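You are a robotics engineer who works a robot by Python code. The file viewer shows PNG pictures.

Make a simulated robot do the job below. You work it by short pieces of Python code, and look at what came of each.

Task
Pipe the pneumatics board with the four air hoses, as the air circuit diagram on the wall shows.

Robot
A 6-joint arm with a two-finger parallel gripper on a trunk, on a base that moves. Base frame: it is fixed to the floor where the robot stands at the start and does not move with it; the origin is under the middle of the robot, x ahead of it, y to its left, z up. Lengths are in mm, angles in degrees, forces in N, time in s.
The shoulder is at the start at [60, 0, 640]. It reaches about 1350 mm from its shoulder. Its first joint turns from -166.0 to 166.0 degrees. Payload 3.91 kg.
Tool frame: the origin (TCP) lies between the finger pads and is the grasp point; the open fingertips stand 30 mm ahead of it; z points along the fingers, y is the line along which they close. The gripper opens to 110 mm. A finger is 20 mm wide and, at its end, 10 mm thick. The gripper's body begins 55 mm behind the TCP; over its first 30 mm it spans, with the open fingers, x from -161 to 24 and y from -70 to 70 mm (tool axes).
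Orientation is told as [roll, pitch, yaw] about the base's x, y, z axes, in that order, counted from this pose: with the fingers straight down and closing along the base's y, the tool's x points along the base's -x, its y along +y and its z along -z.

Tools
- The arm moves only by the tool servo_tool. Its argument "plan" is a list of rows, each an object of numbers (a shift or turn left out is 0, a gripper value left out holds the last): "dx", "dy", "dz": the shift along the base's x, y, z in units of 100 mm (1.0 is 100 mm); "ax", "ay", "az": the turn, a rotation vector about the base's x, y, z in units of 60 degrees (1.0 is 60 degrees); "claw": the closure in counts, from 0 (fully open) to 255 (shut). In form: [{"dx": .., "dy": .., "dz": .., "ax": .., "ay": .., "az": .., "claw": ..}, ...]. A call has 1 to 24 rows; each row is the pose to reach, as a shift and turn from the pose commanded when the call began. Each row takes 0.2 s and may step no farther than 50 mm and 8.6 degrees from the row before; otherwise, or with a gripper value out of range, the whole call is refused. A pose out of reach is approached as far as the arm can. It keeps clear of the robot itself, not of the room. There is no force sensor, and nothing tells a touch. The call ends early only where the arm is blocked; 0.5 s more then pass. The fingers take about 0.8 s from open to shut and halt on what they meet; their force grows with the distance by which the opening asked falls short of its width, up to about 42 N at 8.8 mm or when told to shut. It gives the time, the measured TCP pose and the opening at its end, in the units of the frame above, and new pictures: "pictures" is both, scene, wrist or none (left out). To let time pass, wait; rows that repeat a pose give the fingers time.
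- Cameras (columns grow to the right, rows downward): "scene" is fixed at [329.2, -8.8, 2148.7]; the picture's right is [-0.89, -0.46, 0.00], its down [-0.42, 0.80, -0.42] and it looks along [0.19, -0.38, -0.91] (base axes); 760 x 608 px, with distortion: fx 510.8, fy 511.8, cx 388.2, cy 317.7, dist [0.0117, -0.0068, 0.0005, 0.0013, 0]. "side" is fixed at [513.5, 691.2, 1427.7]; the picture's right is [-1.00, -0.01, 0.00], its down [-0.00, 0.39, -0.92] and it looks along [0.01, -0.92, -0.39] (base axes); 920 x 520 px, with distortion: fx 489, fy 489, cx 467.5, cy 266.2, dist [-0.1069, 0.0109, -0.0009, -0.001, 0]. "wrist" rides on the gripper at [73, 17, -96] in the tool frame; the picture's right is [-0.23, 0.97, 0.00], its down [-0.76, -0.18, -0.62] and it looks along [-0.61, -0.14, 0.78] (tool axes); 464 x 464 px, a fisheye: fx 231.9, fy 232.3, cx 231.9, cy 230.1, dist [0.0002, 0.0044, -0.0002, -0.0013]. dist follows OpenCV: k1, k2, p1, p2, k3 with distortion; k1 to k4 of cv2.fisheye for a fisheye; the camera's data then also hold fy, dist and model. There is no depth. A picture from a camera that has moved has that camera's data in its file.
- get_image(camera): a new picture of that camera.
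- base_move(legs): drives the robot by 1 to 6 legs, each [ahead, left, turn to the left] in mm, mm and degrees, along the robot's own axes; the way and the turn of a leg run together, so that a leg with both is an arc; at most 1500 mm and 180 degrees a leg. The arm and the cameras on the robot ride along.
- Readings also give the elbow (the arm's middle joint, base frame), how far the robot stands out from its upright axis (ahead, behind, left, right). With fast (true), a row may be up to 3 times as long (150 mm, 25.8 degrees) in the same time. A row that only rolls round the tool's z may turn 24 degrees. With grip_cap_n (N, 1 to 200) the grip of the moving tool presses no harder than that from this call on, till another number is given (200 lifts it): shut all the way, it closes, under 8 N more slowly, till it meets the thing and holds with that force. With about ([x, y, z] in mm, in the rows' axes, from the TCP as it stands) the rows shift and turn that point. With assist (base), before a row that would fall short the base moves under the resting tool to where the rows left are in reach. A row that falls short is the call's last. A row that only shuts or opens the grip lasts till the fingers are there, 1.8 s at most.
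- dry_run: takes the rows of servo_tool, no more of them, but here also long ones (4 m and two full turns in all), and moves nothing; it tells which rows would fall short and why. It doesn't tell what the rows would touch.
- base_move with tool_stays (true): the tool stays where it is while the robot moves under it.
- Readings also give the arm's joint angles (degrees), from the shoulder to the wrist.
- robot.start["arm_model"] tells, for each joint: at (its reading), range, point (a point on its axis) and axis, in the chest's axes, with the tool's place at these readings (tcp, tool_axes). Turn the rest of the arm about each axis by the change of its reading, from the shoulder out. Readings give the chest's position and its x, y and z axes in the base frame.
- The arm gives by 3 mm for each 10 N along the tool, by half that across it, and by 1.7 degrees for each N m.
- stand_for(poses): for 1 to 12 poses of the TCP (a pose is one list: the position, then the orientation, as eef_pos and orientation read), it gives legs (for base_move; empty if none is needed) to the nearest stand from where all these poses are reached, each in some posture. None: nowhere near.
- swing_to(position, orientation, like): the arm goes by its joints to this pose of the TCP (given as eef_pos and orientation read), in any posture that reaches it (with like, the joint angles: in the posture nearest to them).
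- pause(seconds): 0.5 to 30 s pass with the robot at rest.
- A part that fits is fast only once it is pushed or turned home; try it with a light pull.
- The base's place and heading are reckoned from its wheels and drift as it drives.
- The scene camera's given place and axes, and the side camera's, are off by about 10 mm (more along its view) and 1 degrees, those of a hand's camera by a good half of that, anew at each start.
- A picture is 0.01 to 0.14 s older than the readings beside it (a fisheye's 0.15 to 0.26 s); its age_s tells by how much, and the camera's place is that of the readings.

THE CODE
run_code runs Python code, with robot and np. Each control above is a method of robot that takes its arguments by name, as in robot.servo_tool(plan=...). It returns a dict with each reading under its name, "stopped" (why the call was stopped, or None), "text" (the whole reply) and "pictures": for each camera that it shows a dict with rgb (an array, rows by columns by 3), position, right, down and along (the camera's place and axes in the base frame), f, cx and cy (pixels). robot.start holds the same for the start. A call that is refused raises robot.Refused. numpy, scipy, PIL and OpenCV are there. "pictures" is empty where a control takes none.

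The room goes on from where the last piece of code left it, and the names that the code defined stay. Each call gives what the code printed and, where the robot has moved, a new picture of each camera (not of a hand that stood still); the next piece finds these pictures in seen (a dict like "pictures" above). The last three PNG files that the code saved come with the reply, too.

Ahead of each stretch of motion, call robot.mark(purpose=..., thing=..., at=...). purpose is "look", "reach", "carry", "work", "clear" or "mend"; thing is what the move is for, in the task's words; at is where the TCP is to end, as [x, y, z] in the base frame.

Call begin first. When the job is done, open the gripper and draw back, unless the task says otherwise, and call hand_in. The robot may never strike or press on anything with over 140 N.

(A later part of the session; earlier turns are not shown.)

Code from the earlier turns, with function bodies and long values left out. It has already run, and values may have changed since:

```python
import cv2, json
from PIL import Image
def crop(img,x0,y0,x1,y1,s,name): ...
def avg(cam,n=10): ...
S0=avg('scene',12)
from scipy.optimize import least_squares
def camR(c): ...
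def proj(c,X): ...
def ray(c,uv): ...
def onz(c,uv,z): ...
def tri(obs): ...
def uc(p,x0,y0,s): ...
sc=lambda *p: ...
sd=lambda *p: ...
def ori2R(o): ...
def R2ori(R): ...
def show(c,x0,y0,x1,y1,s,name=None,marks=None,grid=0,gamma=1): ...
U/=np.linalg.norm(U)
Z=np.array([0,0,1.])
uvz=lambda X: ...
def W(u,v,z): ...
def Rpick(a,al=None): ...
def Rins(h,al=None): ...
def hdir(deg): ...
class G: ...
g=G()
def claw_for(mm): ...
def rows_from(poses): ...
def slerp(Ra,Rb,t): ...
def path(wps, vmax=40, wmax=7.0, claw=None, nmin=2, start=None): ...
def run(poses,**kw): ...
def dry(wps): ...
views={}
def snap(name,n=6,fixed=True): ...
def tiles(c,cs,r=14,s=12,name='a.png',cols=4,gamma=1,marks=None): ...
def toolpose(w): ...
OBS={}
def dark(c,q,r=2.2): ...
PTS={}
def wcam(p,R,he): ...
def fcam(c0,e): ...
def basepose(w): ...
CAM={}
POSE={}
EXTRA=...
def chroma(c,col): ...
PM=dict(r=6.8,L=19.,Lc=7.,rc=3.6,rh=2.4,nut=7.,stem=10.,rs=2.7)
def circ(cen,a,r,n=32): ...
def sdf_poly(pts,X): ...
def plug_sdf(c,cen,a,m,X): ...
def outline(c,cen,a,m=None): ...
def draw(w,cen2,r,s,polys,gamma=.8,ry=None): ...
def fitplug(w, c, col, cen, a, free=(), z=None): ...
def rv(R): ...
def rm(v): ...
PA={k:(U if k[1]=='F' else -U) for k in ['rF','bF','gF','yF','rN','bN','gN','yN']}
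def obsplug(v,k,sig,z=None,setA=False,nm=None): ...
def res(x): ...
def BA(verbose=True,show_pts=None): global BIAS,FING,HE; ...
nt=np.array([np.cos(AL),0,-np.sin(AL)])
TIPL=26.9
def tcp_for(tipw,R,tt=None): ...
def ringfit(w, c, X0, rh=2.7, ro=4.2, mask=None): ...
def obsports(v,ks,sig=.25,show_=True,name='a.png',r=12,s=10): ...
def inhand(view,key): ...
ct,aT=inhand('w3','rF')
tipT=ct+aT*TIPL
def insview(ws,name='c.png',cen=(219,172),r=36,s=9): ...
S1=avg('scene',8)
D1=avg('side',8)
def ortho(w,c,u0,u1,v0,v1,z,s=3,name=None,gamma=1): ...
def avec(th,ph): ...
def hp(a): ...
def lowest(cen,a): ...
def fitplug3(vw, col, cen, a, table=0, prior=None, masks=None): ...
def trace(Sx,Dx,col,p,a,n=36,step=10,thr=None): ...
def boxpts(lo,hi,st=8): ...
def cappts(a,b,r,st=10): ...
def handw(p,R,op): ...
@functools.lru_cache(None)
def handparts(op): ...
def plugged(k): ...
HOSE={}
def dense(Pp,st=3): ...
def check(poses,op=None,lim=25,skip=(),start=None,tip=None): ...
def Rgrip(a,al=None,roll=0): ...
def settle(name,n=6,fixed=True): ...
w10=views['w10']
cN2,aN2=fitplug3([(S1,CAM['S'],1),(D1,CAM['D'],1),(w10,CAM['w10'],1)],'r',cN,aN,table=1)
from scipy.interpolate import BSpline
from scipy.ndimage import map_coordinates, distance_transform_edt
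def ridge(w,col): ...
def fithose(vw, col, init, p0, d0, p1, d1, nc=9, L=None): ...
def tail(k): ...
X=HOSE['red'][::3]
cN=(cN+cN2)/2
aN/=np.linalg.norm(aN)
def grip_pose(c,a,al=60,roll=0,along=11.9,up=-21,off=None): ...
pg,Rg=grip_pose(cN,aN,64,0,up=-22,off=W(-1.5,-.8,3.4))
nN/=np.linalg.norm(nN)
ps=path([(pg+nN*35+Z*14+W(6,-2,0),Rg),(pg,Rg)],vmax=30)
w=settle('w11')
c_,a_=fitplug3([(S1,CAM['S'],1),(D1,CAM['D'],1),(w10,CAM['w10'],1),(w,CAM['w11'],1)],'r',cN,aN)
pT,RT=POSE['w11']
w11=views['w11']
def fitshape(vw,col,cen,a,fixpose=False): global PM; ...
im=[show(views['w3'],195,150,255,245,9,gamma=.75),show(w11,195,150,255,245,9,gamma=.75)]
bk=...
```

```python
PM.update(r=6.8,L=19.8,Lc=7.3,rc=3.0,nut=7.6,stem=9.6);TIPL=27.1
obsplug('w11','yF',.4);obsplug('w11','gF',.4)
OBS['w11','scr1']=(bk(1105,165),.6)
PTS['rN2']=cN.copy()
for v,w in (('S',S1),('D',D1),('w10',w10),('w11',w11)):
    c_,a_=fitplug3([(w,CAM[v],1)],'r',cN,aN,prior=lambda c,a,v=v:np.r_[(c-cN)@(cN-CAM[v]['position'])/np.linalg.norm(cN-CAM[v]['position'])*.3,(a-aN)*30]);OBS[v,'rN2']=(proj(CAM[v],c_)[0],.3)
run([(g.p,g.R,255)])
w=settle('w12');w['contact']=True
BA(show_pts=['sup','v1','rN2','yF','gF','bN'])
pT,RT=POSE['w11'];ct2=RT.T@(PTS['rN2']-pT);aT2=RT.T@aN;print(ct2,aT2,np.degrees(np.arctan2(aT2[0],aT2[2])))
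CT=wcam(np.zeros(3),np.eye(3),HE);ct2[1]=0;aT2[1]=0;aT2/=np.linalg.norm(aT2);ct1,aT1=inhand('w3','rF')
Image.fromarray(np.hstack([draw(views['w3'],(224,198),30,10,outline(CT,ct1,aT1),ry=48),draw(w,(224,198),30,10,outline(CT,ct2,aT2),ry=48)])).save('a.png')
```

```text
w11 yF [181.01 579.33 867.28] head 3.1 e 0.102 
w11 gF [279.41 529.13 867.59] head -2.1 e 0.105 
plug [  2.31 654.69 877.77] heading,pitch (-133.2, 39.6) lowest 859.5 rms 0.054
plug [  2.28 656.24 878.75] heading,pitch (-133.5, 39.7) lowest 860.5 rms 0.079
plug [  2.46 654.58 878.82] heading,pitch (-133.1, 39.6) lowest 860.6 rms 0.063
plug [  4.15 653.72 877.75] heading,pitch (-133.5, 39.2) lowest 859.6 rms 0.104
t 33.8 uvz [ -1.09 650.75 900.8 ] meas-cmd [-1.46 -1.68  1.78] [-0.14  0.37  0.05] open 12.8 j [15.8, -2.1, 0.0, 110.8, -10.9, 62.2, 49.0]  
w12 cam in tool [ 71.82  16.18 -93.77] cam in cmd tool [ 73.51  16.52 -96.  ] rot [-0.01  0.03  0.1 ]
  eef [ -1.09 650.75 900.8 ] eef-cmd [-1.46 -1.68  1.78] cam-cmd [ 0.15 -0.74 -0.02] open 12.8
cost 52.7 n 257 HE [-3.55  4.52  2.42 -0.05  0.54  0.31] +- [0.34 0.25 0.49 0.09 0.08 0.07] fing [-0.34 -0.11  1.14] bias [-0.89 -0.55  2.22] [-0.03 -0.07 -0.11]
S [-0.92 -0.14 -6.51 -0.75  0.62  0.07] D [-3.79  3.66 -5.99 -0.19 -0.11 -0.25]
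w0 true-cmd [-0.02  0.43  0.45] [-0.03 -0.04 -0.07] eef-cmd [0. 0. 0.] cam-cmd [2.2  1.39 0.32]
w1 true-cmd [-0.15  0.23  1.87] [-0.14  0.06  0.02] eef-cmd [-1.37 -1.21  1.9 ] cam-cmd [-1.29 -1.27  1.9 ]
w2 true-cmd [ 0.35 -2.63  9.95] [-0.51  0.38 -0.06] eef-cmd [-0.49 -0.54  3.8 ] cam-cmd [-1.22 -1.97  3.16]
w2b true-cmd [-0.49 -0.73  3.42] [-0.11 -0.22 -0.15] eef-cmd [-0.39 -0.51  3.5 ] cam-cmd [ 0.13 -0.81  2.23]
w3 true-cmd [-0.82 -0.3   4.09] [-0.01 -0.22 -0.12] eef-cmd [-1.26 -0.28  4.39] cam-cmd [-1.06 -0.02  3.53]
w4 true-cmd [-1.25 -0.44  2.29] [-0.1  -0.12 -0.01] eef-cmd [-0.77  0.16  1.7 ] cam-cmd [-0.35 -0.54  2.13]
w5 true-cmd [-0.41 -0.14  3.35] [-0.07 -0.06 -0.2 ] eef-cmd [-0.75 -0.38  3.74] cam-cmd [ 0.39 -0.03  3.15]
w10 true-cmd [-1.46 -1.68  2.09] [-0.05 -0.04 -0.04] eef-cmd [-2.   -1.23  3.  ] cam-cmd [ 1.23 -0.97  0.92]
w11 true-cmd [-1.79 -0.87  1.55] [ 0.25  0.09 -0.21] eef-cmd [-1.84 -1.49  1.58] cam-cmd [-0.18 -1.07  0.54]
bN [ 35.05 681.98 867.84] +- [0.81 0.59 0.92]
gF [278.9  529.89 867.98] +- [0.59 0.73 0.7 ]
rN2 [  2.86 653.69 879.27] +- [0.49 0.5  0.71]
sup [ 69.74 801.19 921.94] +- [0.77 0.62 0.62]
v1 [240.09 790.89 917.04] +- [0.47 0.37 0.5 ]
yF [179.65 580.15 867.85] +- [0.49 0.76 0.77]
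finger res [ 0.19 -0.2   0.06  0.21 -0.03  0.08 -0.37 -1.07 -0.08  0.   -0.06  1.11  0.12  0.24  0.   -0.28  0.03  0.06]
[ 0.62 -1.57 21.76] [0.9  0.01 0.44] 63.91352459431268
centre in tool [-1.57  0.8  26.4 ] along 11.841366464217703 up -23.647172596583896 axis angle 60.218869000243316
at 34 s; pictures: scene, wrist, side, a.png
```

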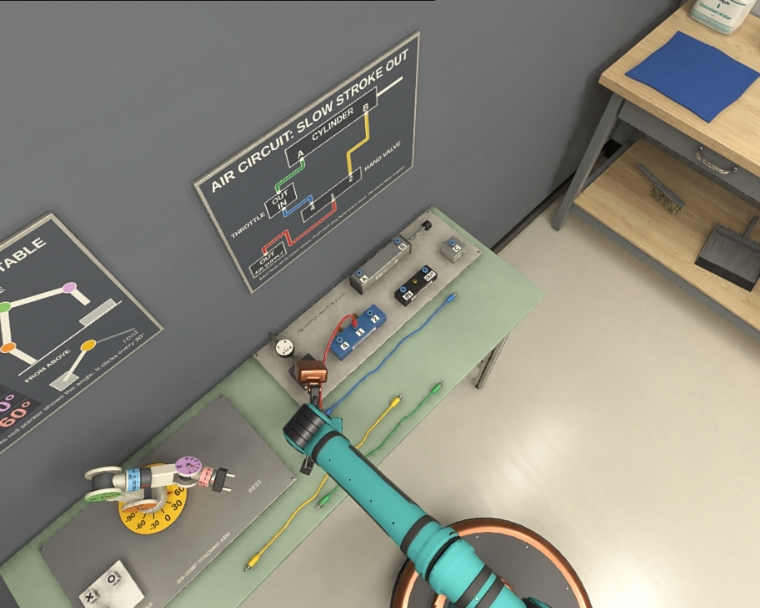

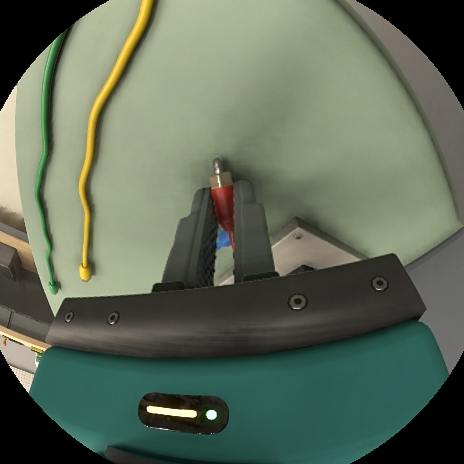

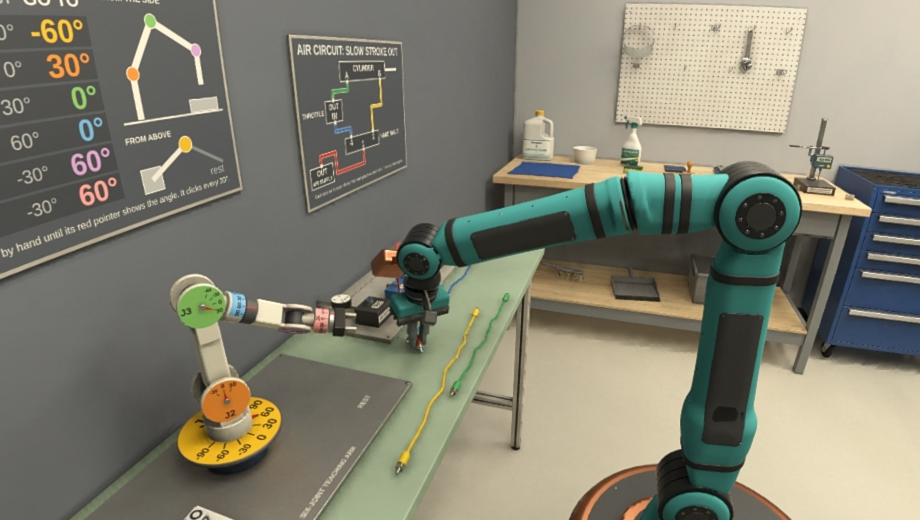

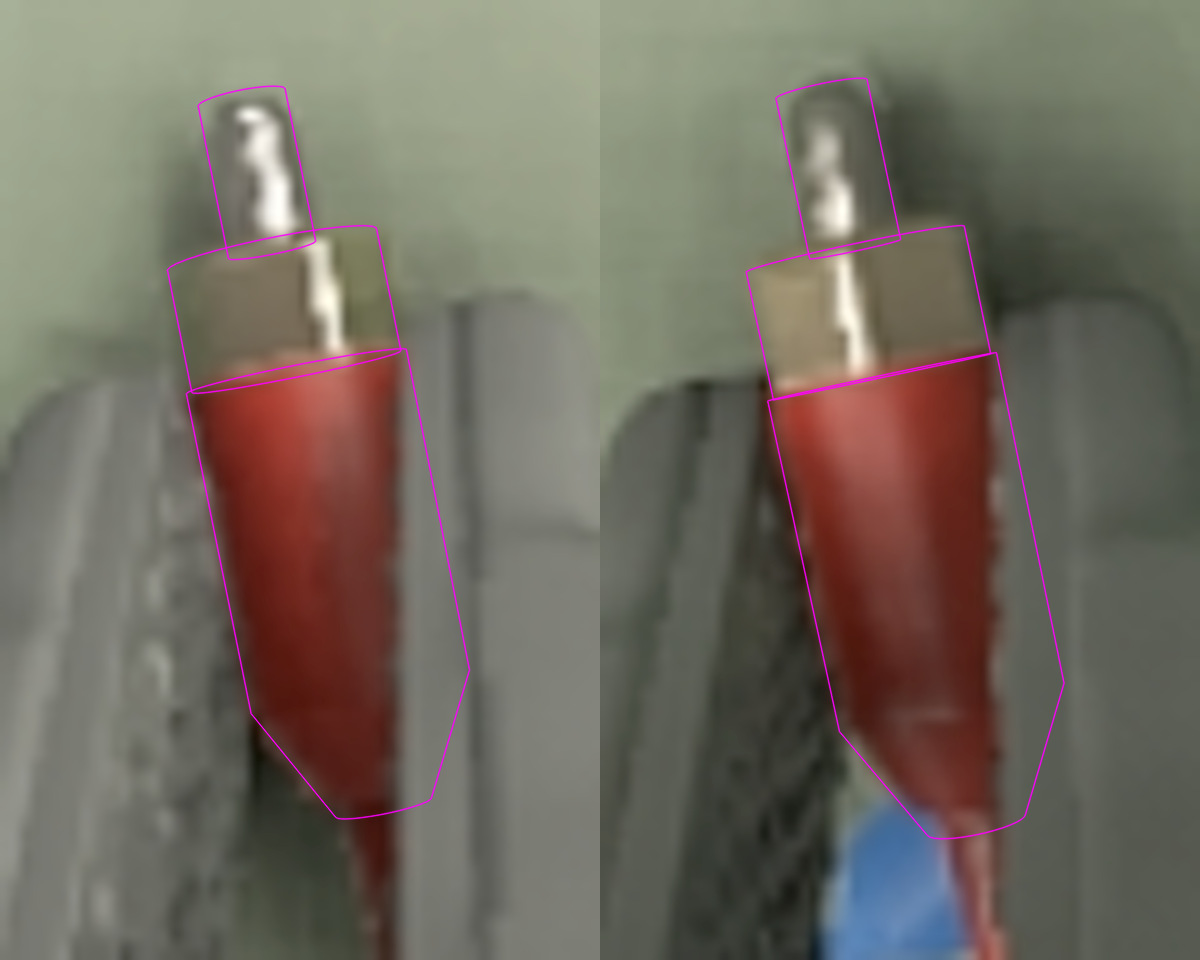

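```python
def portfit(w,c,X0):
    # matches the port's look (metal collar, blue ring) to a reference picture of it, in a plane facing the camera
    pass
def patch(w,c,X,half=(11,9),st=.25,dz=-3):
    d=X-c['position'];d[2]=0;d/=np.linalg.norm(d);e=np.cross(d,Z)
    xs,ys=np.meshgrid(np.arange(-half[0],half[0]+.01,st),np.arange(-half[1],half[1]+.01,st))
    q=proj(c,(X+xs[...,None]*e+(ys[...,None]+dz)*Z).reshape(-1,3)).astype(np.float32)
    return cv2.remap(w['rgb'],q[:,0].reshape(xs.shape),q[:,1].reshape(xs.shape),cv2.INTER_CUBIC),e
def portstrip(v,ks,name='a.png',s=3):
    T=[]
    for k in ks:
        im,e=patch(views[v],CAM[v],PTS[k],half=(14,10));im=(255*(im/255.)**.65).astype(np.uint8);im=cv2.resize(im[::-1],None,fx=s,fy=s,interpolation=cv2.INTER_CUBIC)
        im=np.ascontiguousarray(im);h,wd=im.shape[:2];y=int(h/2-3*4*s)
        for dx in(-8,0,8): cv2.circle(im,(int(wd/2+dx*4*s),y),2,(255,0,255),-1)
        T.append(im)
    return np.hstack(T)
def bluering(w,c,X0):
    # centre of the blue ring seen nearly edge-on: middle of its two ends, top face height
    im,e=patch(w,c,X0,half=(14,6),dz=0);im=im.astype(np.float32);b=(im[...,2]-im[...,0])/(im.sum(2)+30)
    return b
Image.fromarray(np.vstack([portstrip(v,['sup','v4','v2','tin']) for v in ['w5','w6','w9']])).save('a.png')
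```

```text
at 34 s; pictures: a.png
```

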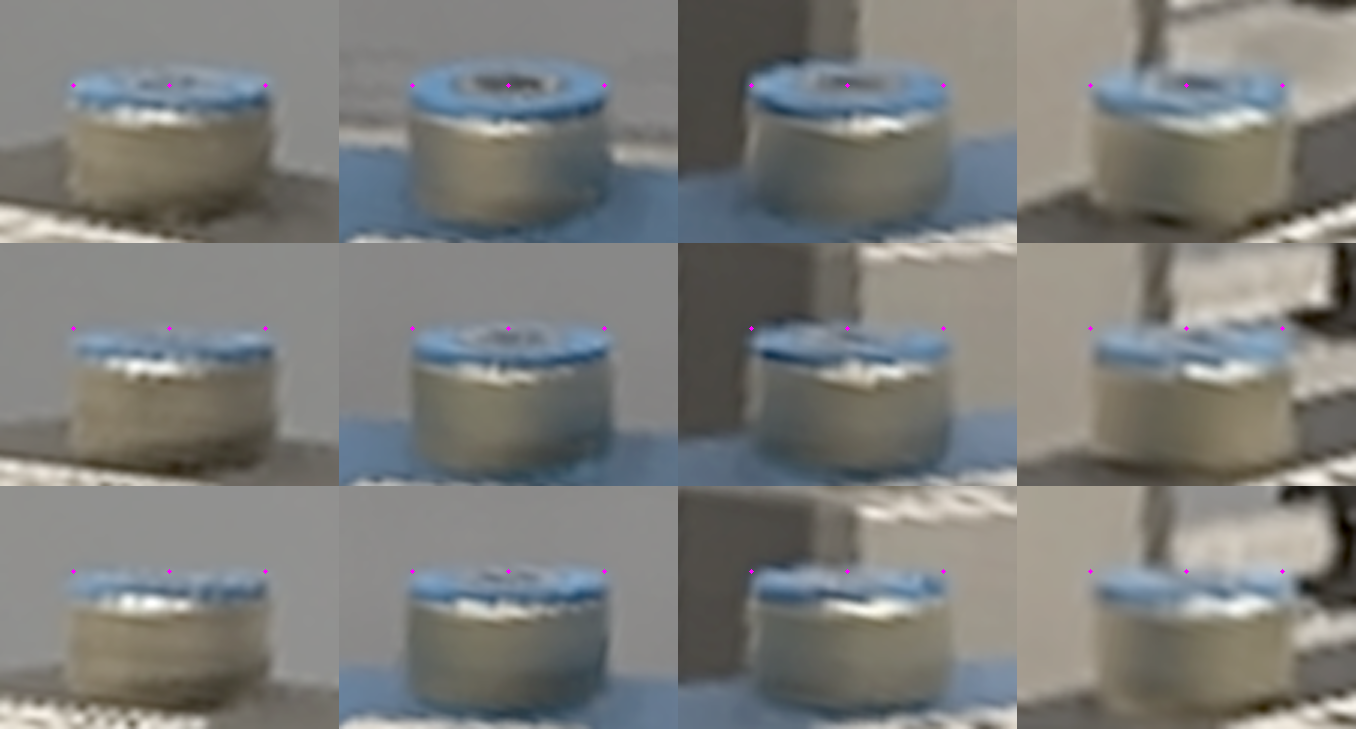

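```python
def frame(al): al=np.radians(al);return np.array([np.sin(al),0,np.cos(al)]),np.array([np.cos(al),0,-np.sin(al)])
def sethold(ct_,al,dup=0):
    global ct,aT,nT,tipT,ALH,CT
    ALH=al;aT,nT=frame(al);ct=np.array([ct_[0],0,ct_[2]])+dup*nT;tipT=ct+aT*TIPL;CT=wcam(np.zeros(3),np.eye(3),HE)
    print('hold: along',round(ct@aT,2),'up',round(ct@nT,2),'alpha',al)
sethold(ct2,63.9,-.5)
OFF=W(-.9,-.6,3.2)
def hover(k,lean,hgt=8):
    R=Rins(hdir(lean),np.radians(ALH));return PTS[k]+hgt*Z-R@tipT-OFF,R
ph,Ri=hover('sup',-30);print(uvz(ph))
hr=HOSE.pop('red')
ps=path([(g.p+W(3,10,45),slerp(g.R,Ri,.15)),(ph+W(-14,-28,26),slerp(g.R,Ri,.85)),(ph,Ri)],vmax=32);check(ps,op=13,tip=tipT)
robot.mark(purpose='carry',thing='red air hose to air supply OUT',at=ph.tolist())
run(ps)
w=settle('w13',n=10)
def overview(w,name='b.png',boxS=(270,215,480,450),boxD=(335,170,545,405),s=3.4):
    Image.fromarray(np.hstack([show(w['S'],*boxS,s),show(w['D'],*boxD,s)])).save(name)
show(w,0,0,464,330,3,'a.png',marks=proj(CAM['w13'],[PTS[k] for k in ['sup','v4','v1','v2','tin','tout','A','B','C','scr1']]));overview(w)
Image.fromarray(draw(w,(220,172),40,12,outline(CT,ct,aT),gamma=.65)).save('c.png')
```

```text
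hold: along 10.13 up -19.76 alpha 63.9
[ 60.75 784.67 963.97]
rows 10 near: [((7.6, 0), ('tip', 'table')), ((8.0, 9), ('tip', 'p_sup')), ((15.2, 0), ('finger', 'table')), ((15.8, 0), ('finger', 'blue')), ((17.2, 9), ('tip', 'supply')), ((23.0, 9), ('finger', 'p_sup'))]
t 36.9 uvz [ 59.6 784.1 966.4] meas-cmd [-1.15 -0.57  2.43] [-0.03  0.03 -0.03] open 12.8 j [16.0, -0.3, 0.0, 113.6, -78.1, 28.5, 91.5]  
w13 cam in tool [ 73.55  16.13 -96.32] cam in cmd tool [ 71.94  17.06 -98.27] rot [ 0.09 -0.09 -0.04]
  eef [ 59.6 784.1 966.3] eef-cmd [-1.15 -0.57  2.33] cam-cmd [-0.88 -1.27  1.84] open 12.8
at 37 s; pictures: scene, wrist, side, a.png, b.png, c.png
```

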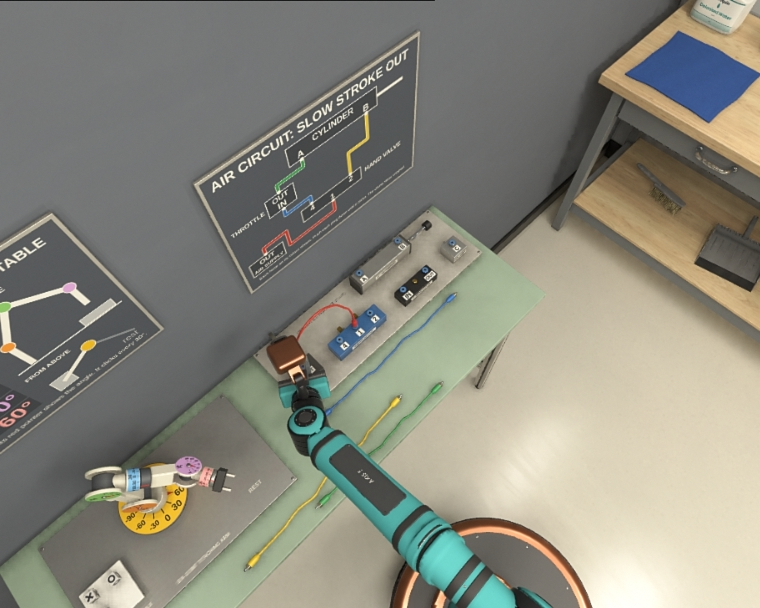

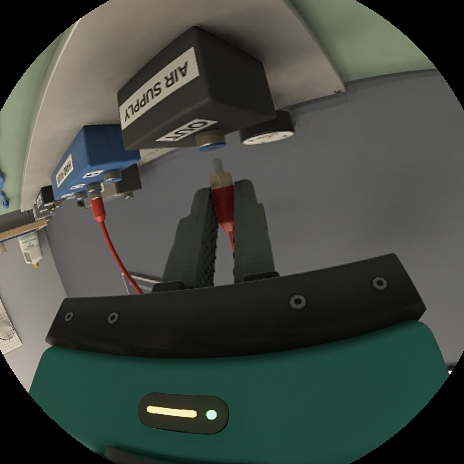

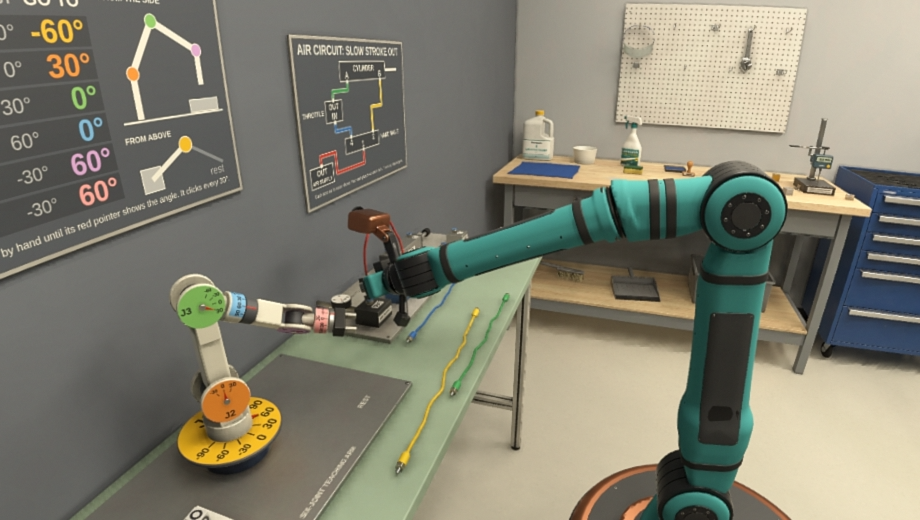

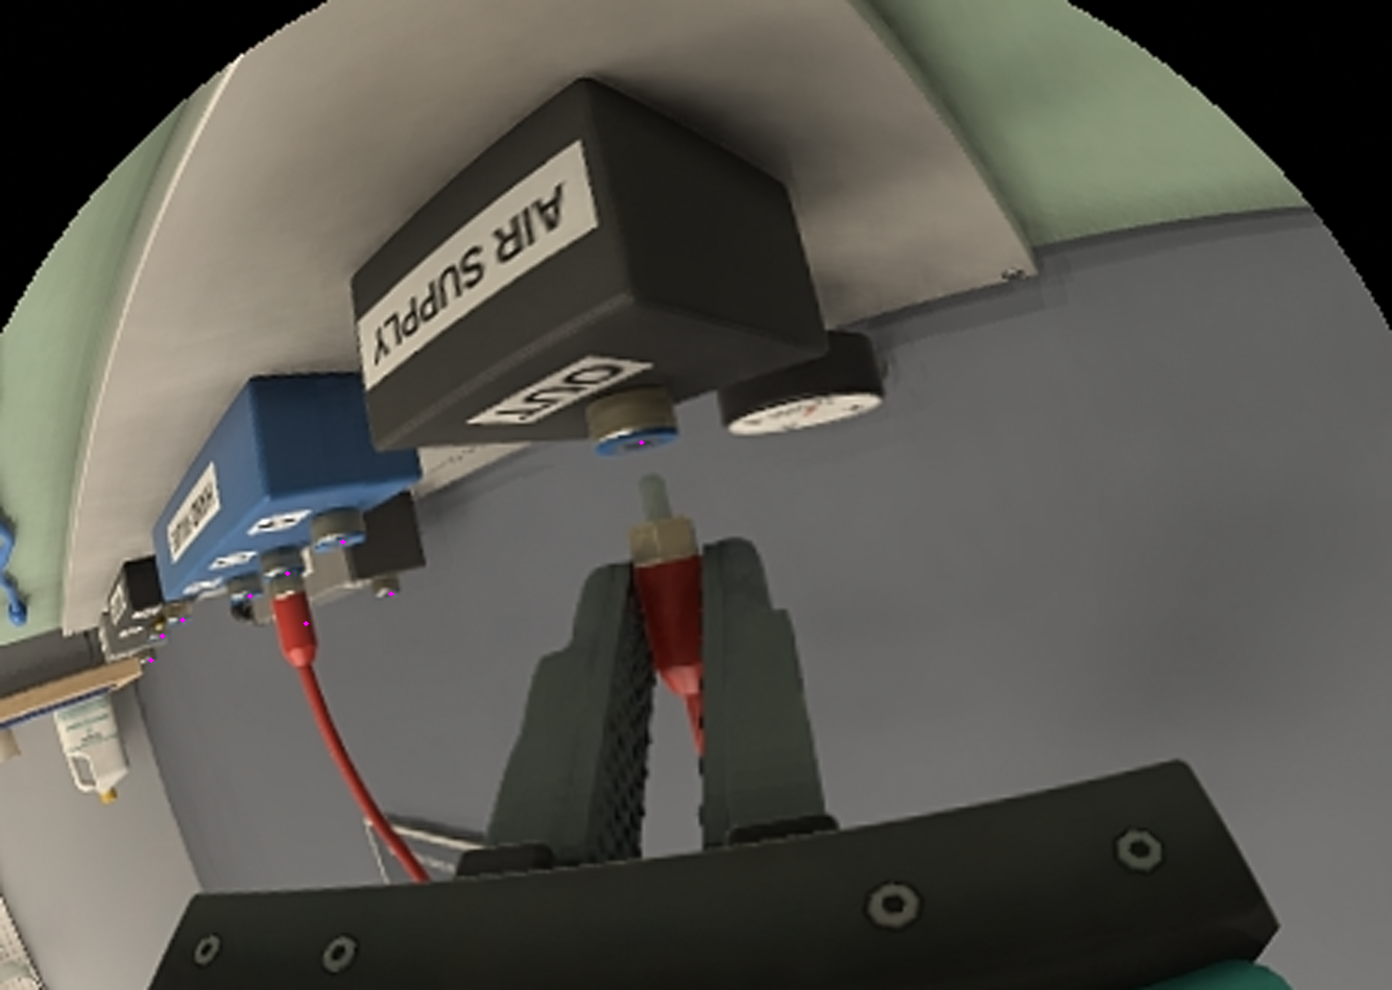

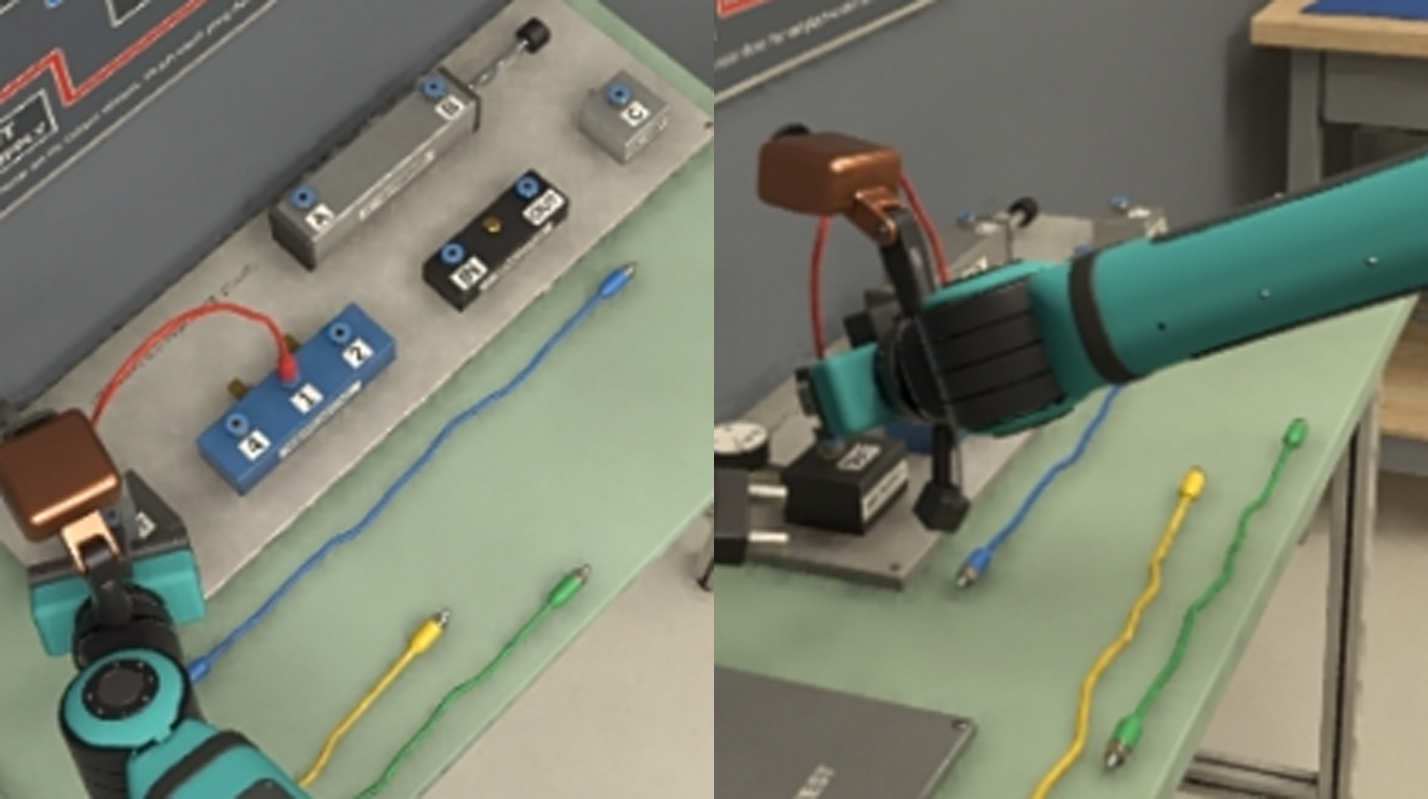

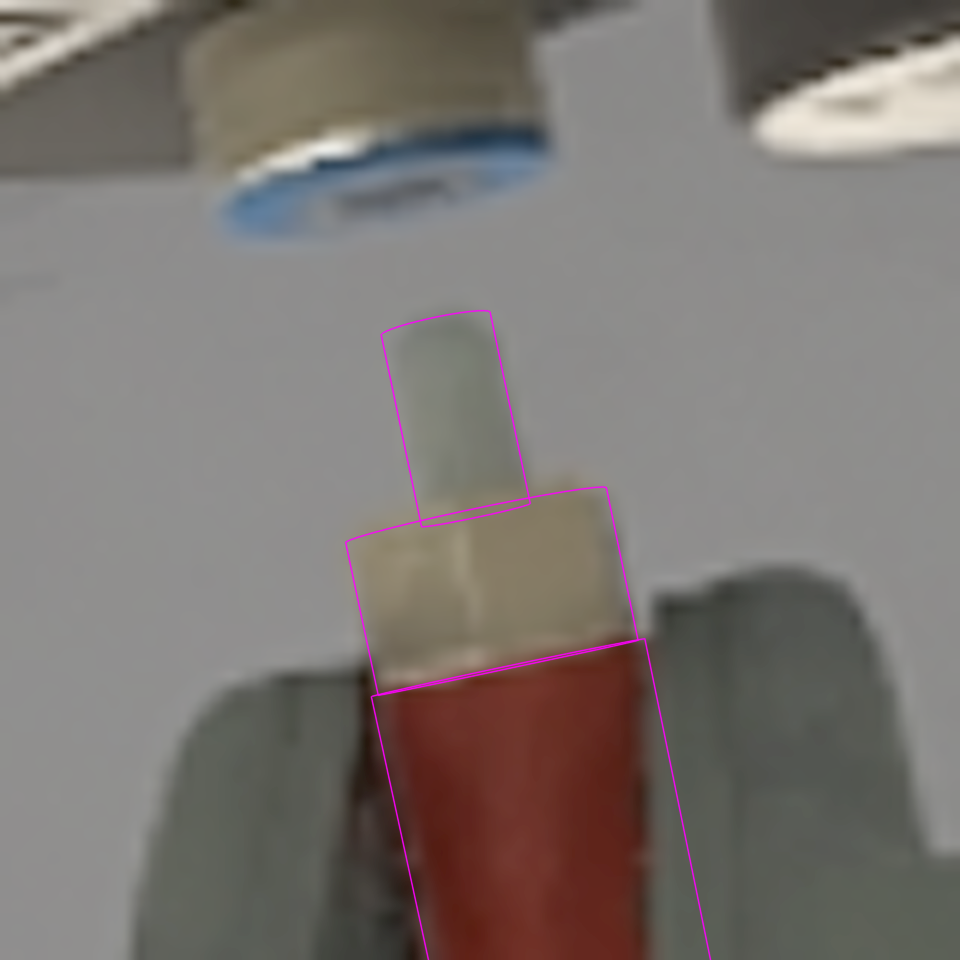

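```python
def strip(v,ks,name='a.png',s=3):
    im=portstrip(v,ks,s=s);Image.fromarray(im).save(name);c=dict(CAM[v]);X0={k:PTS[k].copy() for k in ks};wd=im.shape[1]/len(ks);h=im.shape[0]
    def pick(k,x,y,sig=.25):
        i=ks.index(k);dx=(x-(i+.5)*wd)/(4*s);dz=-(y-(h/2-12*s))/(4*s)
        d=X0[k]-c['position'];d[2]=0;d/=np.linalg.norm(d);e=np.cross(d,Z)
        OBS[v,k]=(proj(c,X0[k]+dx*e+dz*Z)[0],sig);print(k,round(dx,2),round(dz,2))
    return pick
pk=strip('w13',['sup','v4','v1','A'])
bk=tiles(views['w13'],[(337.5,91.5)],r=10,s=16,cols=1,name='b.png')
bk2=tiles(S0,[(255.8,354.8)],r=10,s=16,cols=1,name='c.png')
```

```text
at 37 s; pictures: a.png, b.png, c.png
```

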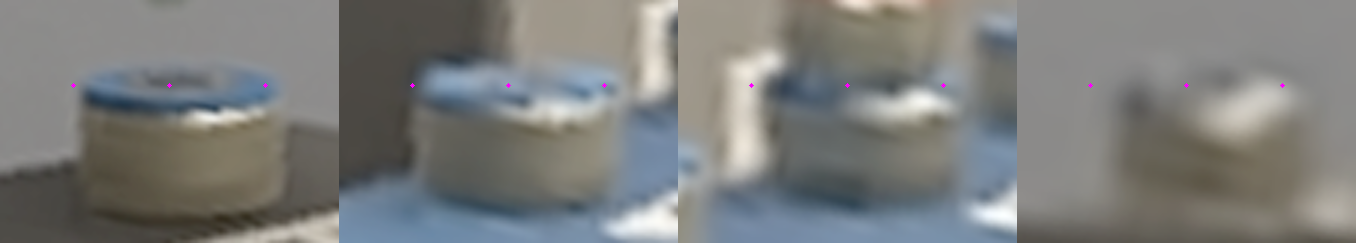

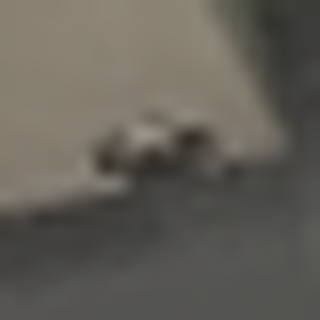

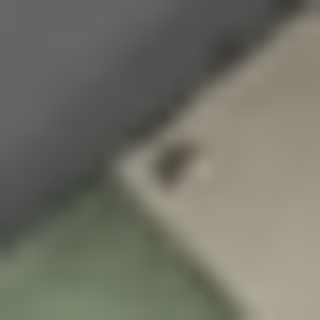

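```python
pk('sup',180,80);pk('v4',520,78,.35);pk('v1',865,77,.5);pk('A',1212,76,.5)
OBS['w13','scr4']=(bk(155,140),.6);OBS['S','scr4']=(bk2(181,164),.4)
EXTRA.append(lambda D:np.r_[(D['scr4']+D['scr2']-D['scr1']-D['scr3'])/.3])
BA(verbose=False,show_pts=['sup','v4','v1','v2','rN2','scr4'])
def err(v,k):
    p,R=POSE[v];e=p+R@tipT-PTS[k];c=CAM[v]
    X=onz(c,OBS[v,k][0],PTS[k][2])[0] if False else None
    print('tip-port uvz',uvz(e),'in hand: depth',round(-e@(R@nT),2),'side',round(e@R[:,1],2),'axis',uvz(R@aT),'true-cmd',uvz(p-views[v]['pc']),'port px res',proj(c,PTS[k])[0]-OBS[v,k][0]);return e
pT,RT=POSE['w11'];sethold(RT.T@(PTS['rN2']-pT),63.9,-.5)
e=err('w13','sup')
```

```text
sup 0.88 0.46
v4 0.96 0.62
v1 1.46 0.71
A 2.12 0.79
cost 57.3 n 281 HE [-3.58  4.44  2.27 -0.06  0.52  0.27] +- [0.32 0.24 0.45 0.08 0.08 0.06] fing [-0.36 -0.22  1.14] bias [-0.92 -0.56  2.22] [-0.02 -0.05 -0.1 ]
S [-1.75  0.   -7.77 -0.79  0.64  0.04] D [-3.96  2.78 -6.51 -0.2  -0.11 -0.3 ]
rN2 [  2.99 653.6  879.47] +- [0.47 0.49 0.67]
scr4 [  8.6  930.28 871.67] +- [1.12 0.83 0.7 ]
sup [ 69.98 800.83 922.29] +- [0.47 0.48 0.44]
v1 [240.17 790.49 917.35] +- [0.39 0.36 0.42]
v2 [295.15 790.54 917.37] +- [0.46 0.42 0.45]
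v4 [185.17 790.46 917.35] +- [0.43 0.39 0.42]
hold: along 10.06 up -19.66 alpha 63.9
tip-port uvz [-0.74  0.5   6.56] in hand: depth 0.06 side 0.89 axis [ 0. -0. -1.] true-cmd [-1.36 -0.31  2.06] port px res [ 0. -0.]
at 37 s; pictures: none, as the robot has not moved
```

```python
def insert(e,what,name,over=4.8):
    p0_=g.p-np.array([e[0],e[1],0]);h=e[2];z0=np.array(g.last['eef_pos'])[2]-g.p[2]
    robot.mark(purpose='work',thing=what,at=(p0_-Z*(h+9.6)+OFF).tolist())
    R=g.R
    r=run([(p0_-Z*max(h-4,1),R,None),(p0_-Z*h,R,None),(p0_-Z*(h+4.5),R,None)])
    lag=np.array(r['eef_pos'])[2]-g.p[2]-z0
    if lag>3.2 or r['stopped']:
        print('RESISTS EARLY',lag);w=settle(name);w['contact']=True;insview([w,w]);return False
    r=run([(p0_-Z*(h+8.5),R,None),(p0_-Z*(h+12),R,None),(p0_-Z*(h+9.6+over),R,None)])
    lag=np.array(r['eef_pos'])[2]-g.p[2]-z0;print('press lag',lag)
    if lag>over+2 or r['stopped']:
        print('NOT HOME');w=settle(name);w['contact']=True;insview([w,w]);return False
    run([(p0_-Z*(h+10),R,None),(p0_-Z*(h+6.2),R,None)])
    w=settle(name);w['contact']=True;print('pull lag',w['p'][2]-g.p[2]-z0);insview([views['w9'],w]);return True
insert(e,'red air hose plug into air supply OUT','w14')
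```

```text
t 38.5 uvz [ 60.18 782.92 957.5 ] meas-cmd [-1.31 -1.24  4.59] [-0.28 -0.43  0.33] open 12.8 j [16.1, -0.1, 0.0, 114.6, -81.2, 28.1, 94.8]  
t 39.4 uvz [ 58.64 783.17 949.8 ] meas-cmd [-2.86 -1.    6.79] [-0.5  -0.64  0.13] open 12.8 j [16.1, 0.2, 0.0, 115.2, -83.5, 28.1, 97.4]  
press lag 4.4591712168379445
t 40.2 uvz [ 58.87 783.77 950.2 ] meas-cmd [-2.63 -0.4  -1.01] [0.32 0.24 0.25] open 12.8 j [16.2, 0.1, 0.0, 114.7, -80.2, 28.0, 94.1]  
w14 cam in tool [ 74.44  17.82 -97.03] cam in cmd tool [ 73.9   18.45 -97.18] rot [-0.17  0.2  -0.16]
  eef [ 60.88 785.03 950.3 ] eef-cmd [-0.61  0.86 -0.91] cam-cmd [-1.91 -0.36 -1.28] open 12.8
pull lag -3.2408287831619873
at 41 s; pictures: scene, wrist, side, c.png
```

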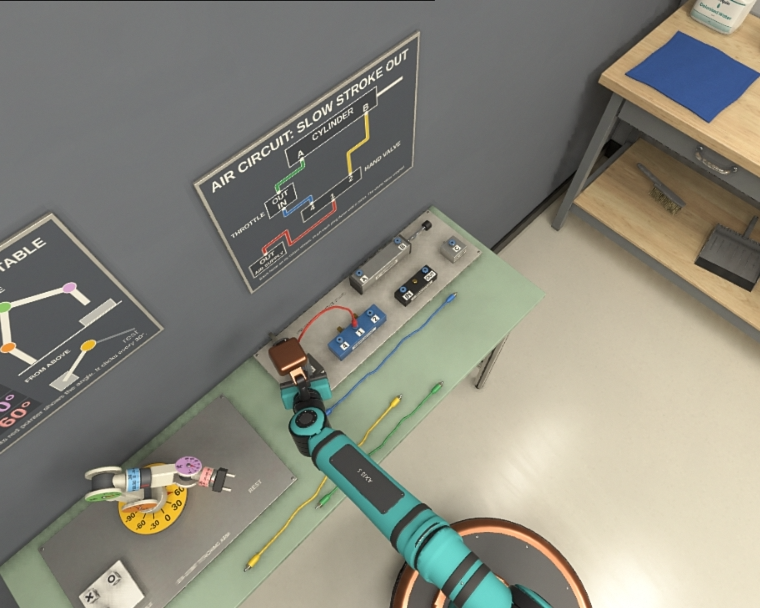

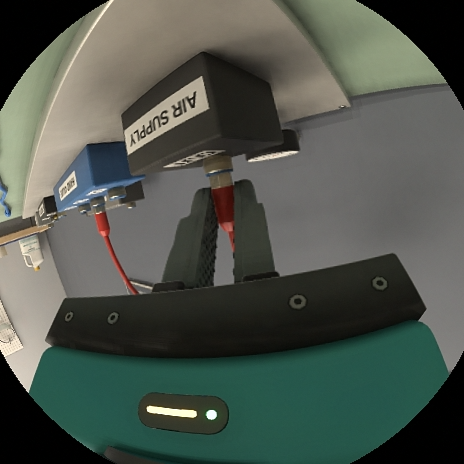

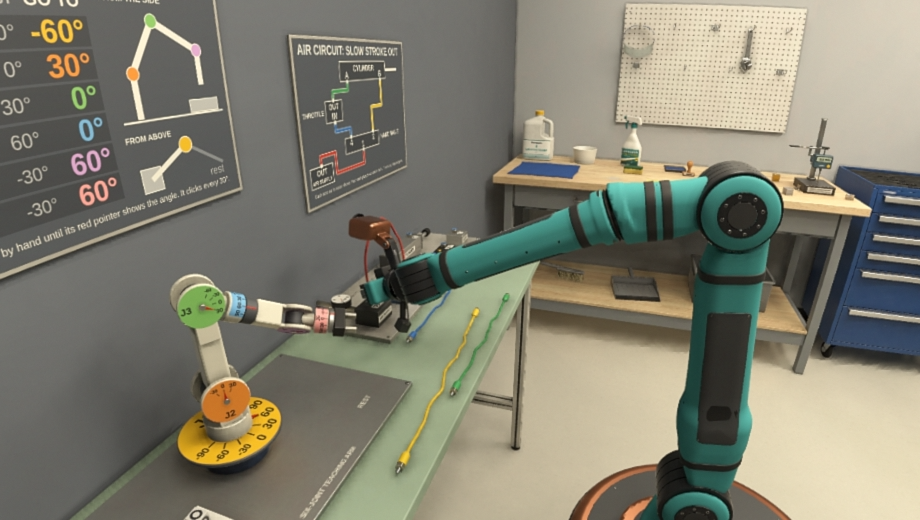

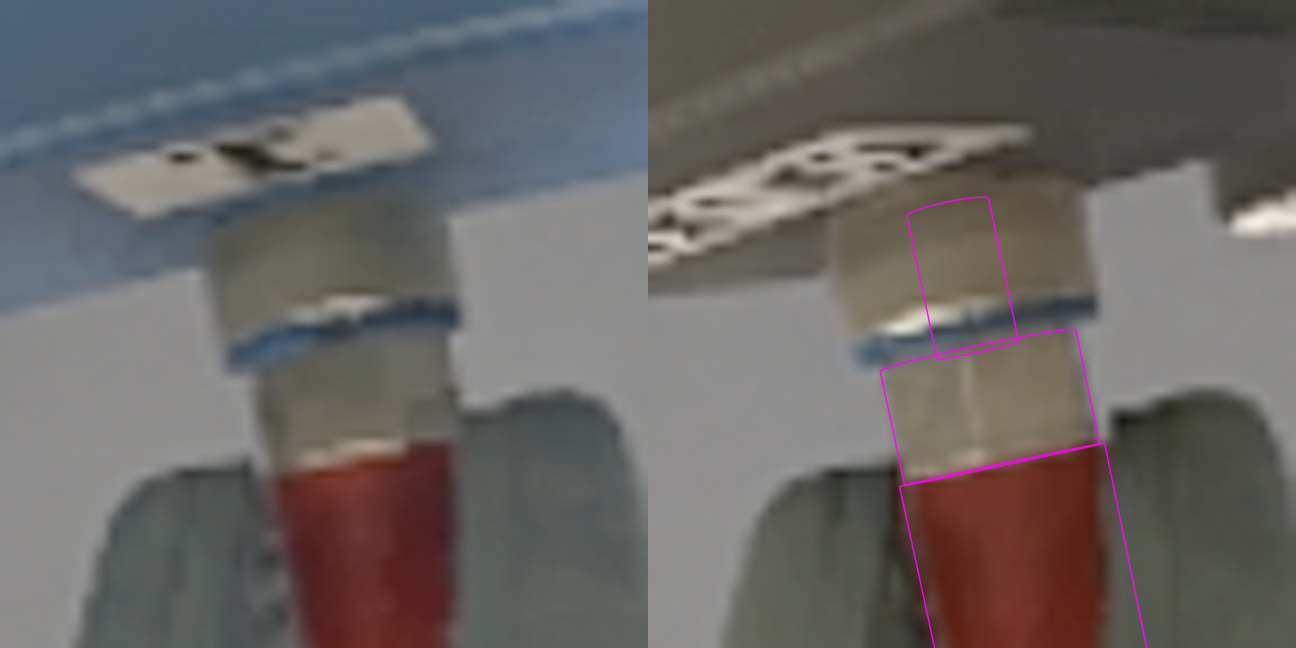

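```python
plugged('sup')
def arch(k1,k2,h,n=40):
    a,b=tail(k1),tail(k2);t=np.linspace(0,np.pi,n)
    return a+(b-a)*((1-np.cos(t))/2)[:,None]+np.outer(np.sin(t)*h,Z)
HOSE['red']=arch('sup','v1',125)
def release_rows(op=34): return [(g.p-2.8*Z,g.R,claw_for(op)),(g.p-2.8*Z,g.R,None)]
rel=release_rows()
print(uvz(PTS['gF']),hp(PA['gF']))
aG=avec(np.arctan2(U[1],U[0])+np.radians(-1),0)
cG=PTS['gF'].copy();cG[2]=867.5
pg,Rg=grip_pose(cG,aG,60,0,along=11.5,up=-23.6,off=W(-.7,-.4,3.6));print(uvz(pg))
p1=rel[0][0]-g.R[:,2]*50
ps=path([(p1,g.R),(W(110,620,1020),slerp(g.R,Rg,.4)),(W(235,540,985),slerp(g.R,Rg,.92)),(pg+28*Z,Rg)],start=rel[0][:2]);check(rel+ps,op=34)
dry([p[:2] for p in ps])
```

```text
[278.73 529.82 868.14] (-0.8, -0.0)
[267.93 530.42 887.5 ]
rows 25 near: [((6.8, 1), ('finger', 'plug_sup')), ((8.6, 1), ('finger', 'p_sup')), ((13.9, 0), ('finger', 'red')), ((16.7, 0), ('finger', 'supply')), ((24.4, 24), ('finger', 'green'))]
every row is in reach
at 41 s; pictures: scene, wrist, side
```

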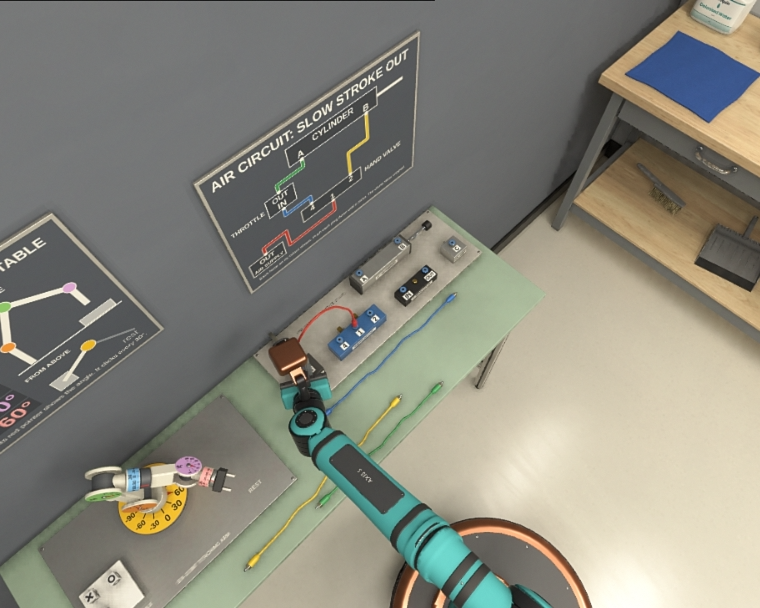

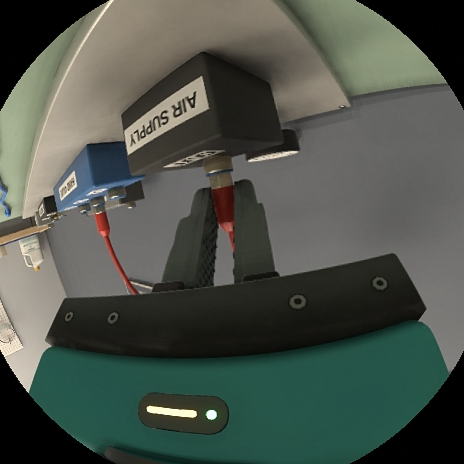

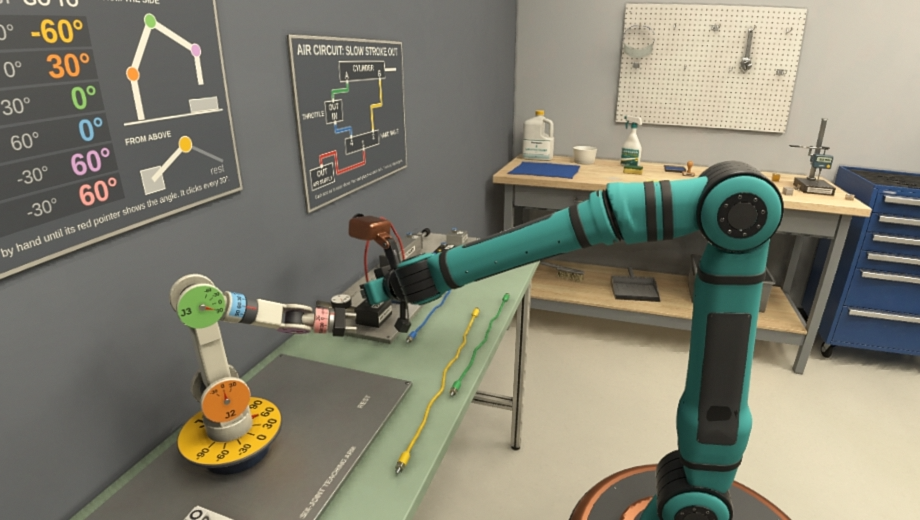

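```python
pg=pg+.3*Z
ps=path([(p1,g.R),(W(110,620,1020),slerp(g.R,Rg,.4)),(W(240,538,970),slerp(g.R,Rg,.94)),(pg+22*Z,Rg)],start=rel[0][:2])
ps+= [(pg+9*Z,Rg,None),(pg+2*Z,Rg,None),(pg,Rg,None)]
robot.mark(purpose='clear',thing='red air hose plug in air supply OUT',at=p1.tolist())
run(rel+ps[:2])
robot.mark(purpose='reach',thing='green air hose, right plug',at=pg.tolist())
print(len(ps[2:]));run(ps[2:])
w=settle('w15');w['contact']=True
show(w,0,0,464,330,3,'a.png',marks=proj(CAM['w15'],[PTS[k] for k in ['v2','tin','tout','A','B','C','scr2','bF']]));overview(w)
c_,a_,m,e=fitplug(w,CAM['w15'],'g',cG,aG);pT,RT=POSE['w15'];print(uvz(c_),hp(a_),e,RT.T@(c_-pT))
Image.fromarray(draw(w,(224,198),40,10,outline(CAM['w15'],c_,a_),ry=48)).save('c.png')
```

```text
t 42.1 uvz [ 37.21 735.65 976.3 ] meas-cmd [-2.11 -1.45  2.11] [-0.2   0.23 -0.29] open 33.5 j [13.4, -5.0, 0.0, 117.4, -76.1, 31.3, 89.9]  
25
t 47.4 uvz [267.23 529.25 892.3 ] meas-cmd [-0.71 -1.17  2.5 ] [0.12 0.05 0.01] open 33.5 j [38.6, -6.2, 0.0, 118.3, -32.4, 60.9, -95.8]  
t 47.8 uvz [266.61 530.21 891.3 ] meas-cmd [-1.32 -0.21  3.5 ] [ 0.09 -0.03 -0.04] open 33.5 j [38.6, -6.1, 0.0, 118.3, -32.4, 60.8, -95.7]  
w15 cam in tool [ 74.16  17.28 -94.74] cam in cmd tool [ 74.84  17.55 -98.36] rot [-0.07 -0.11 -0.02]
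  eef [266.51 530.18 891.3 ] eef-cmd [-1.42 -0.24  3.5 ] cam-cmd [ 0.38 -0.6   2.97] open 33.5
[280.13 530.11 867.5 ] (-0.4, -0.0) 0.16029873527157798 [-0.3  -0.23 27.21]
at 48 s; pictures: scene, wrist, side, a.png, b.png, c.png
```

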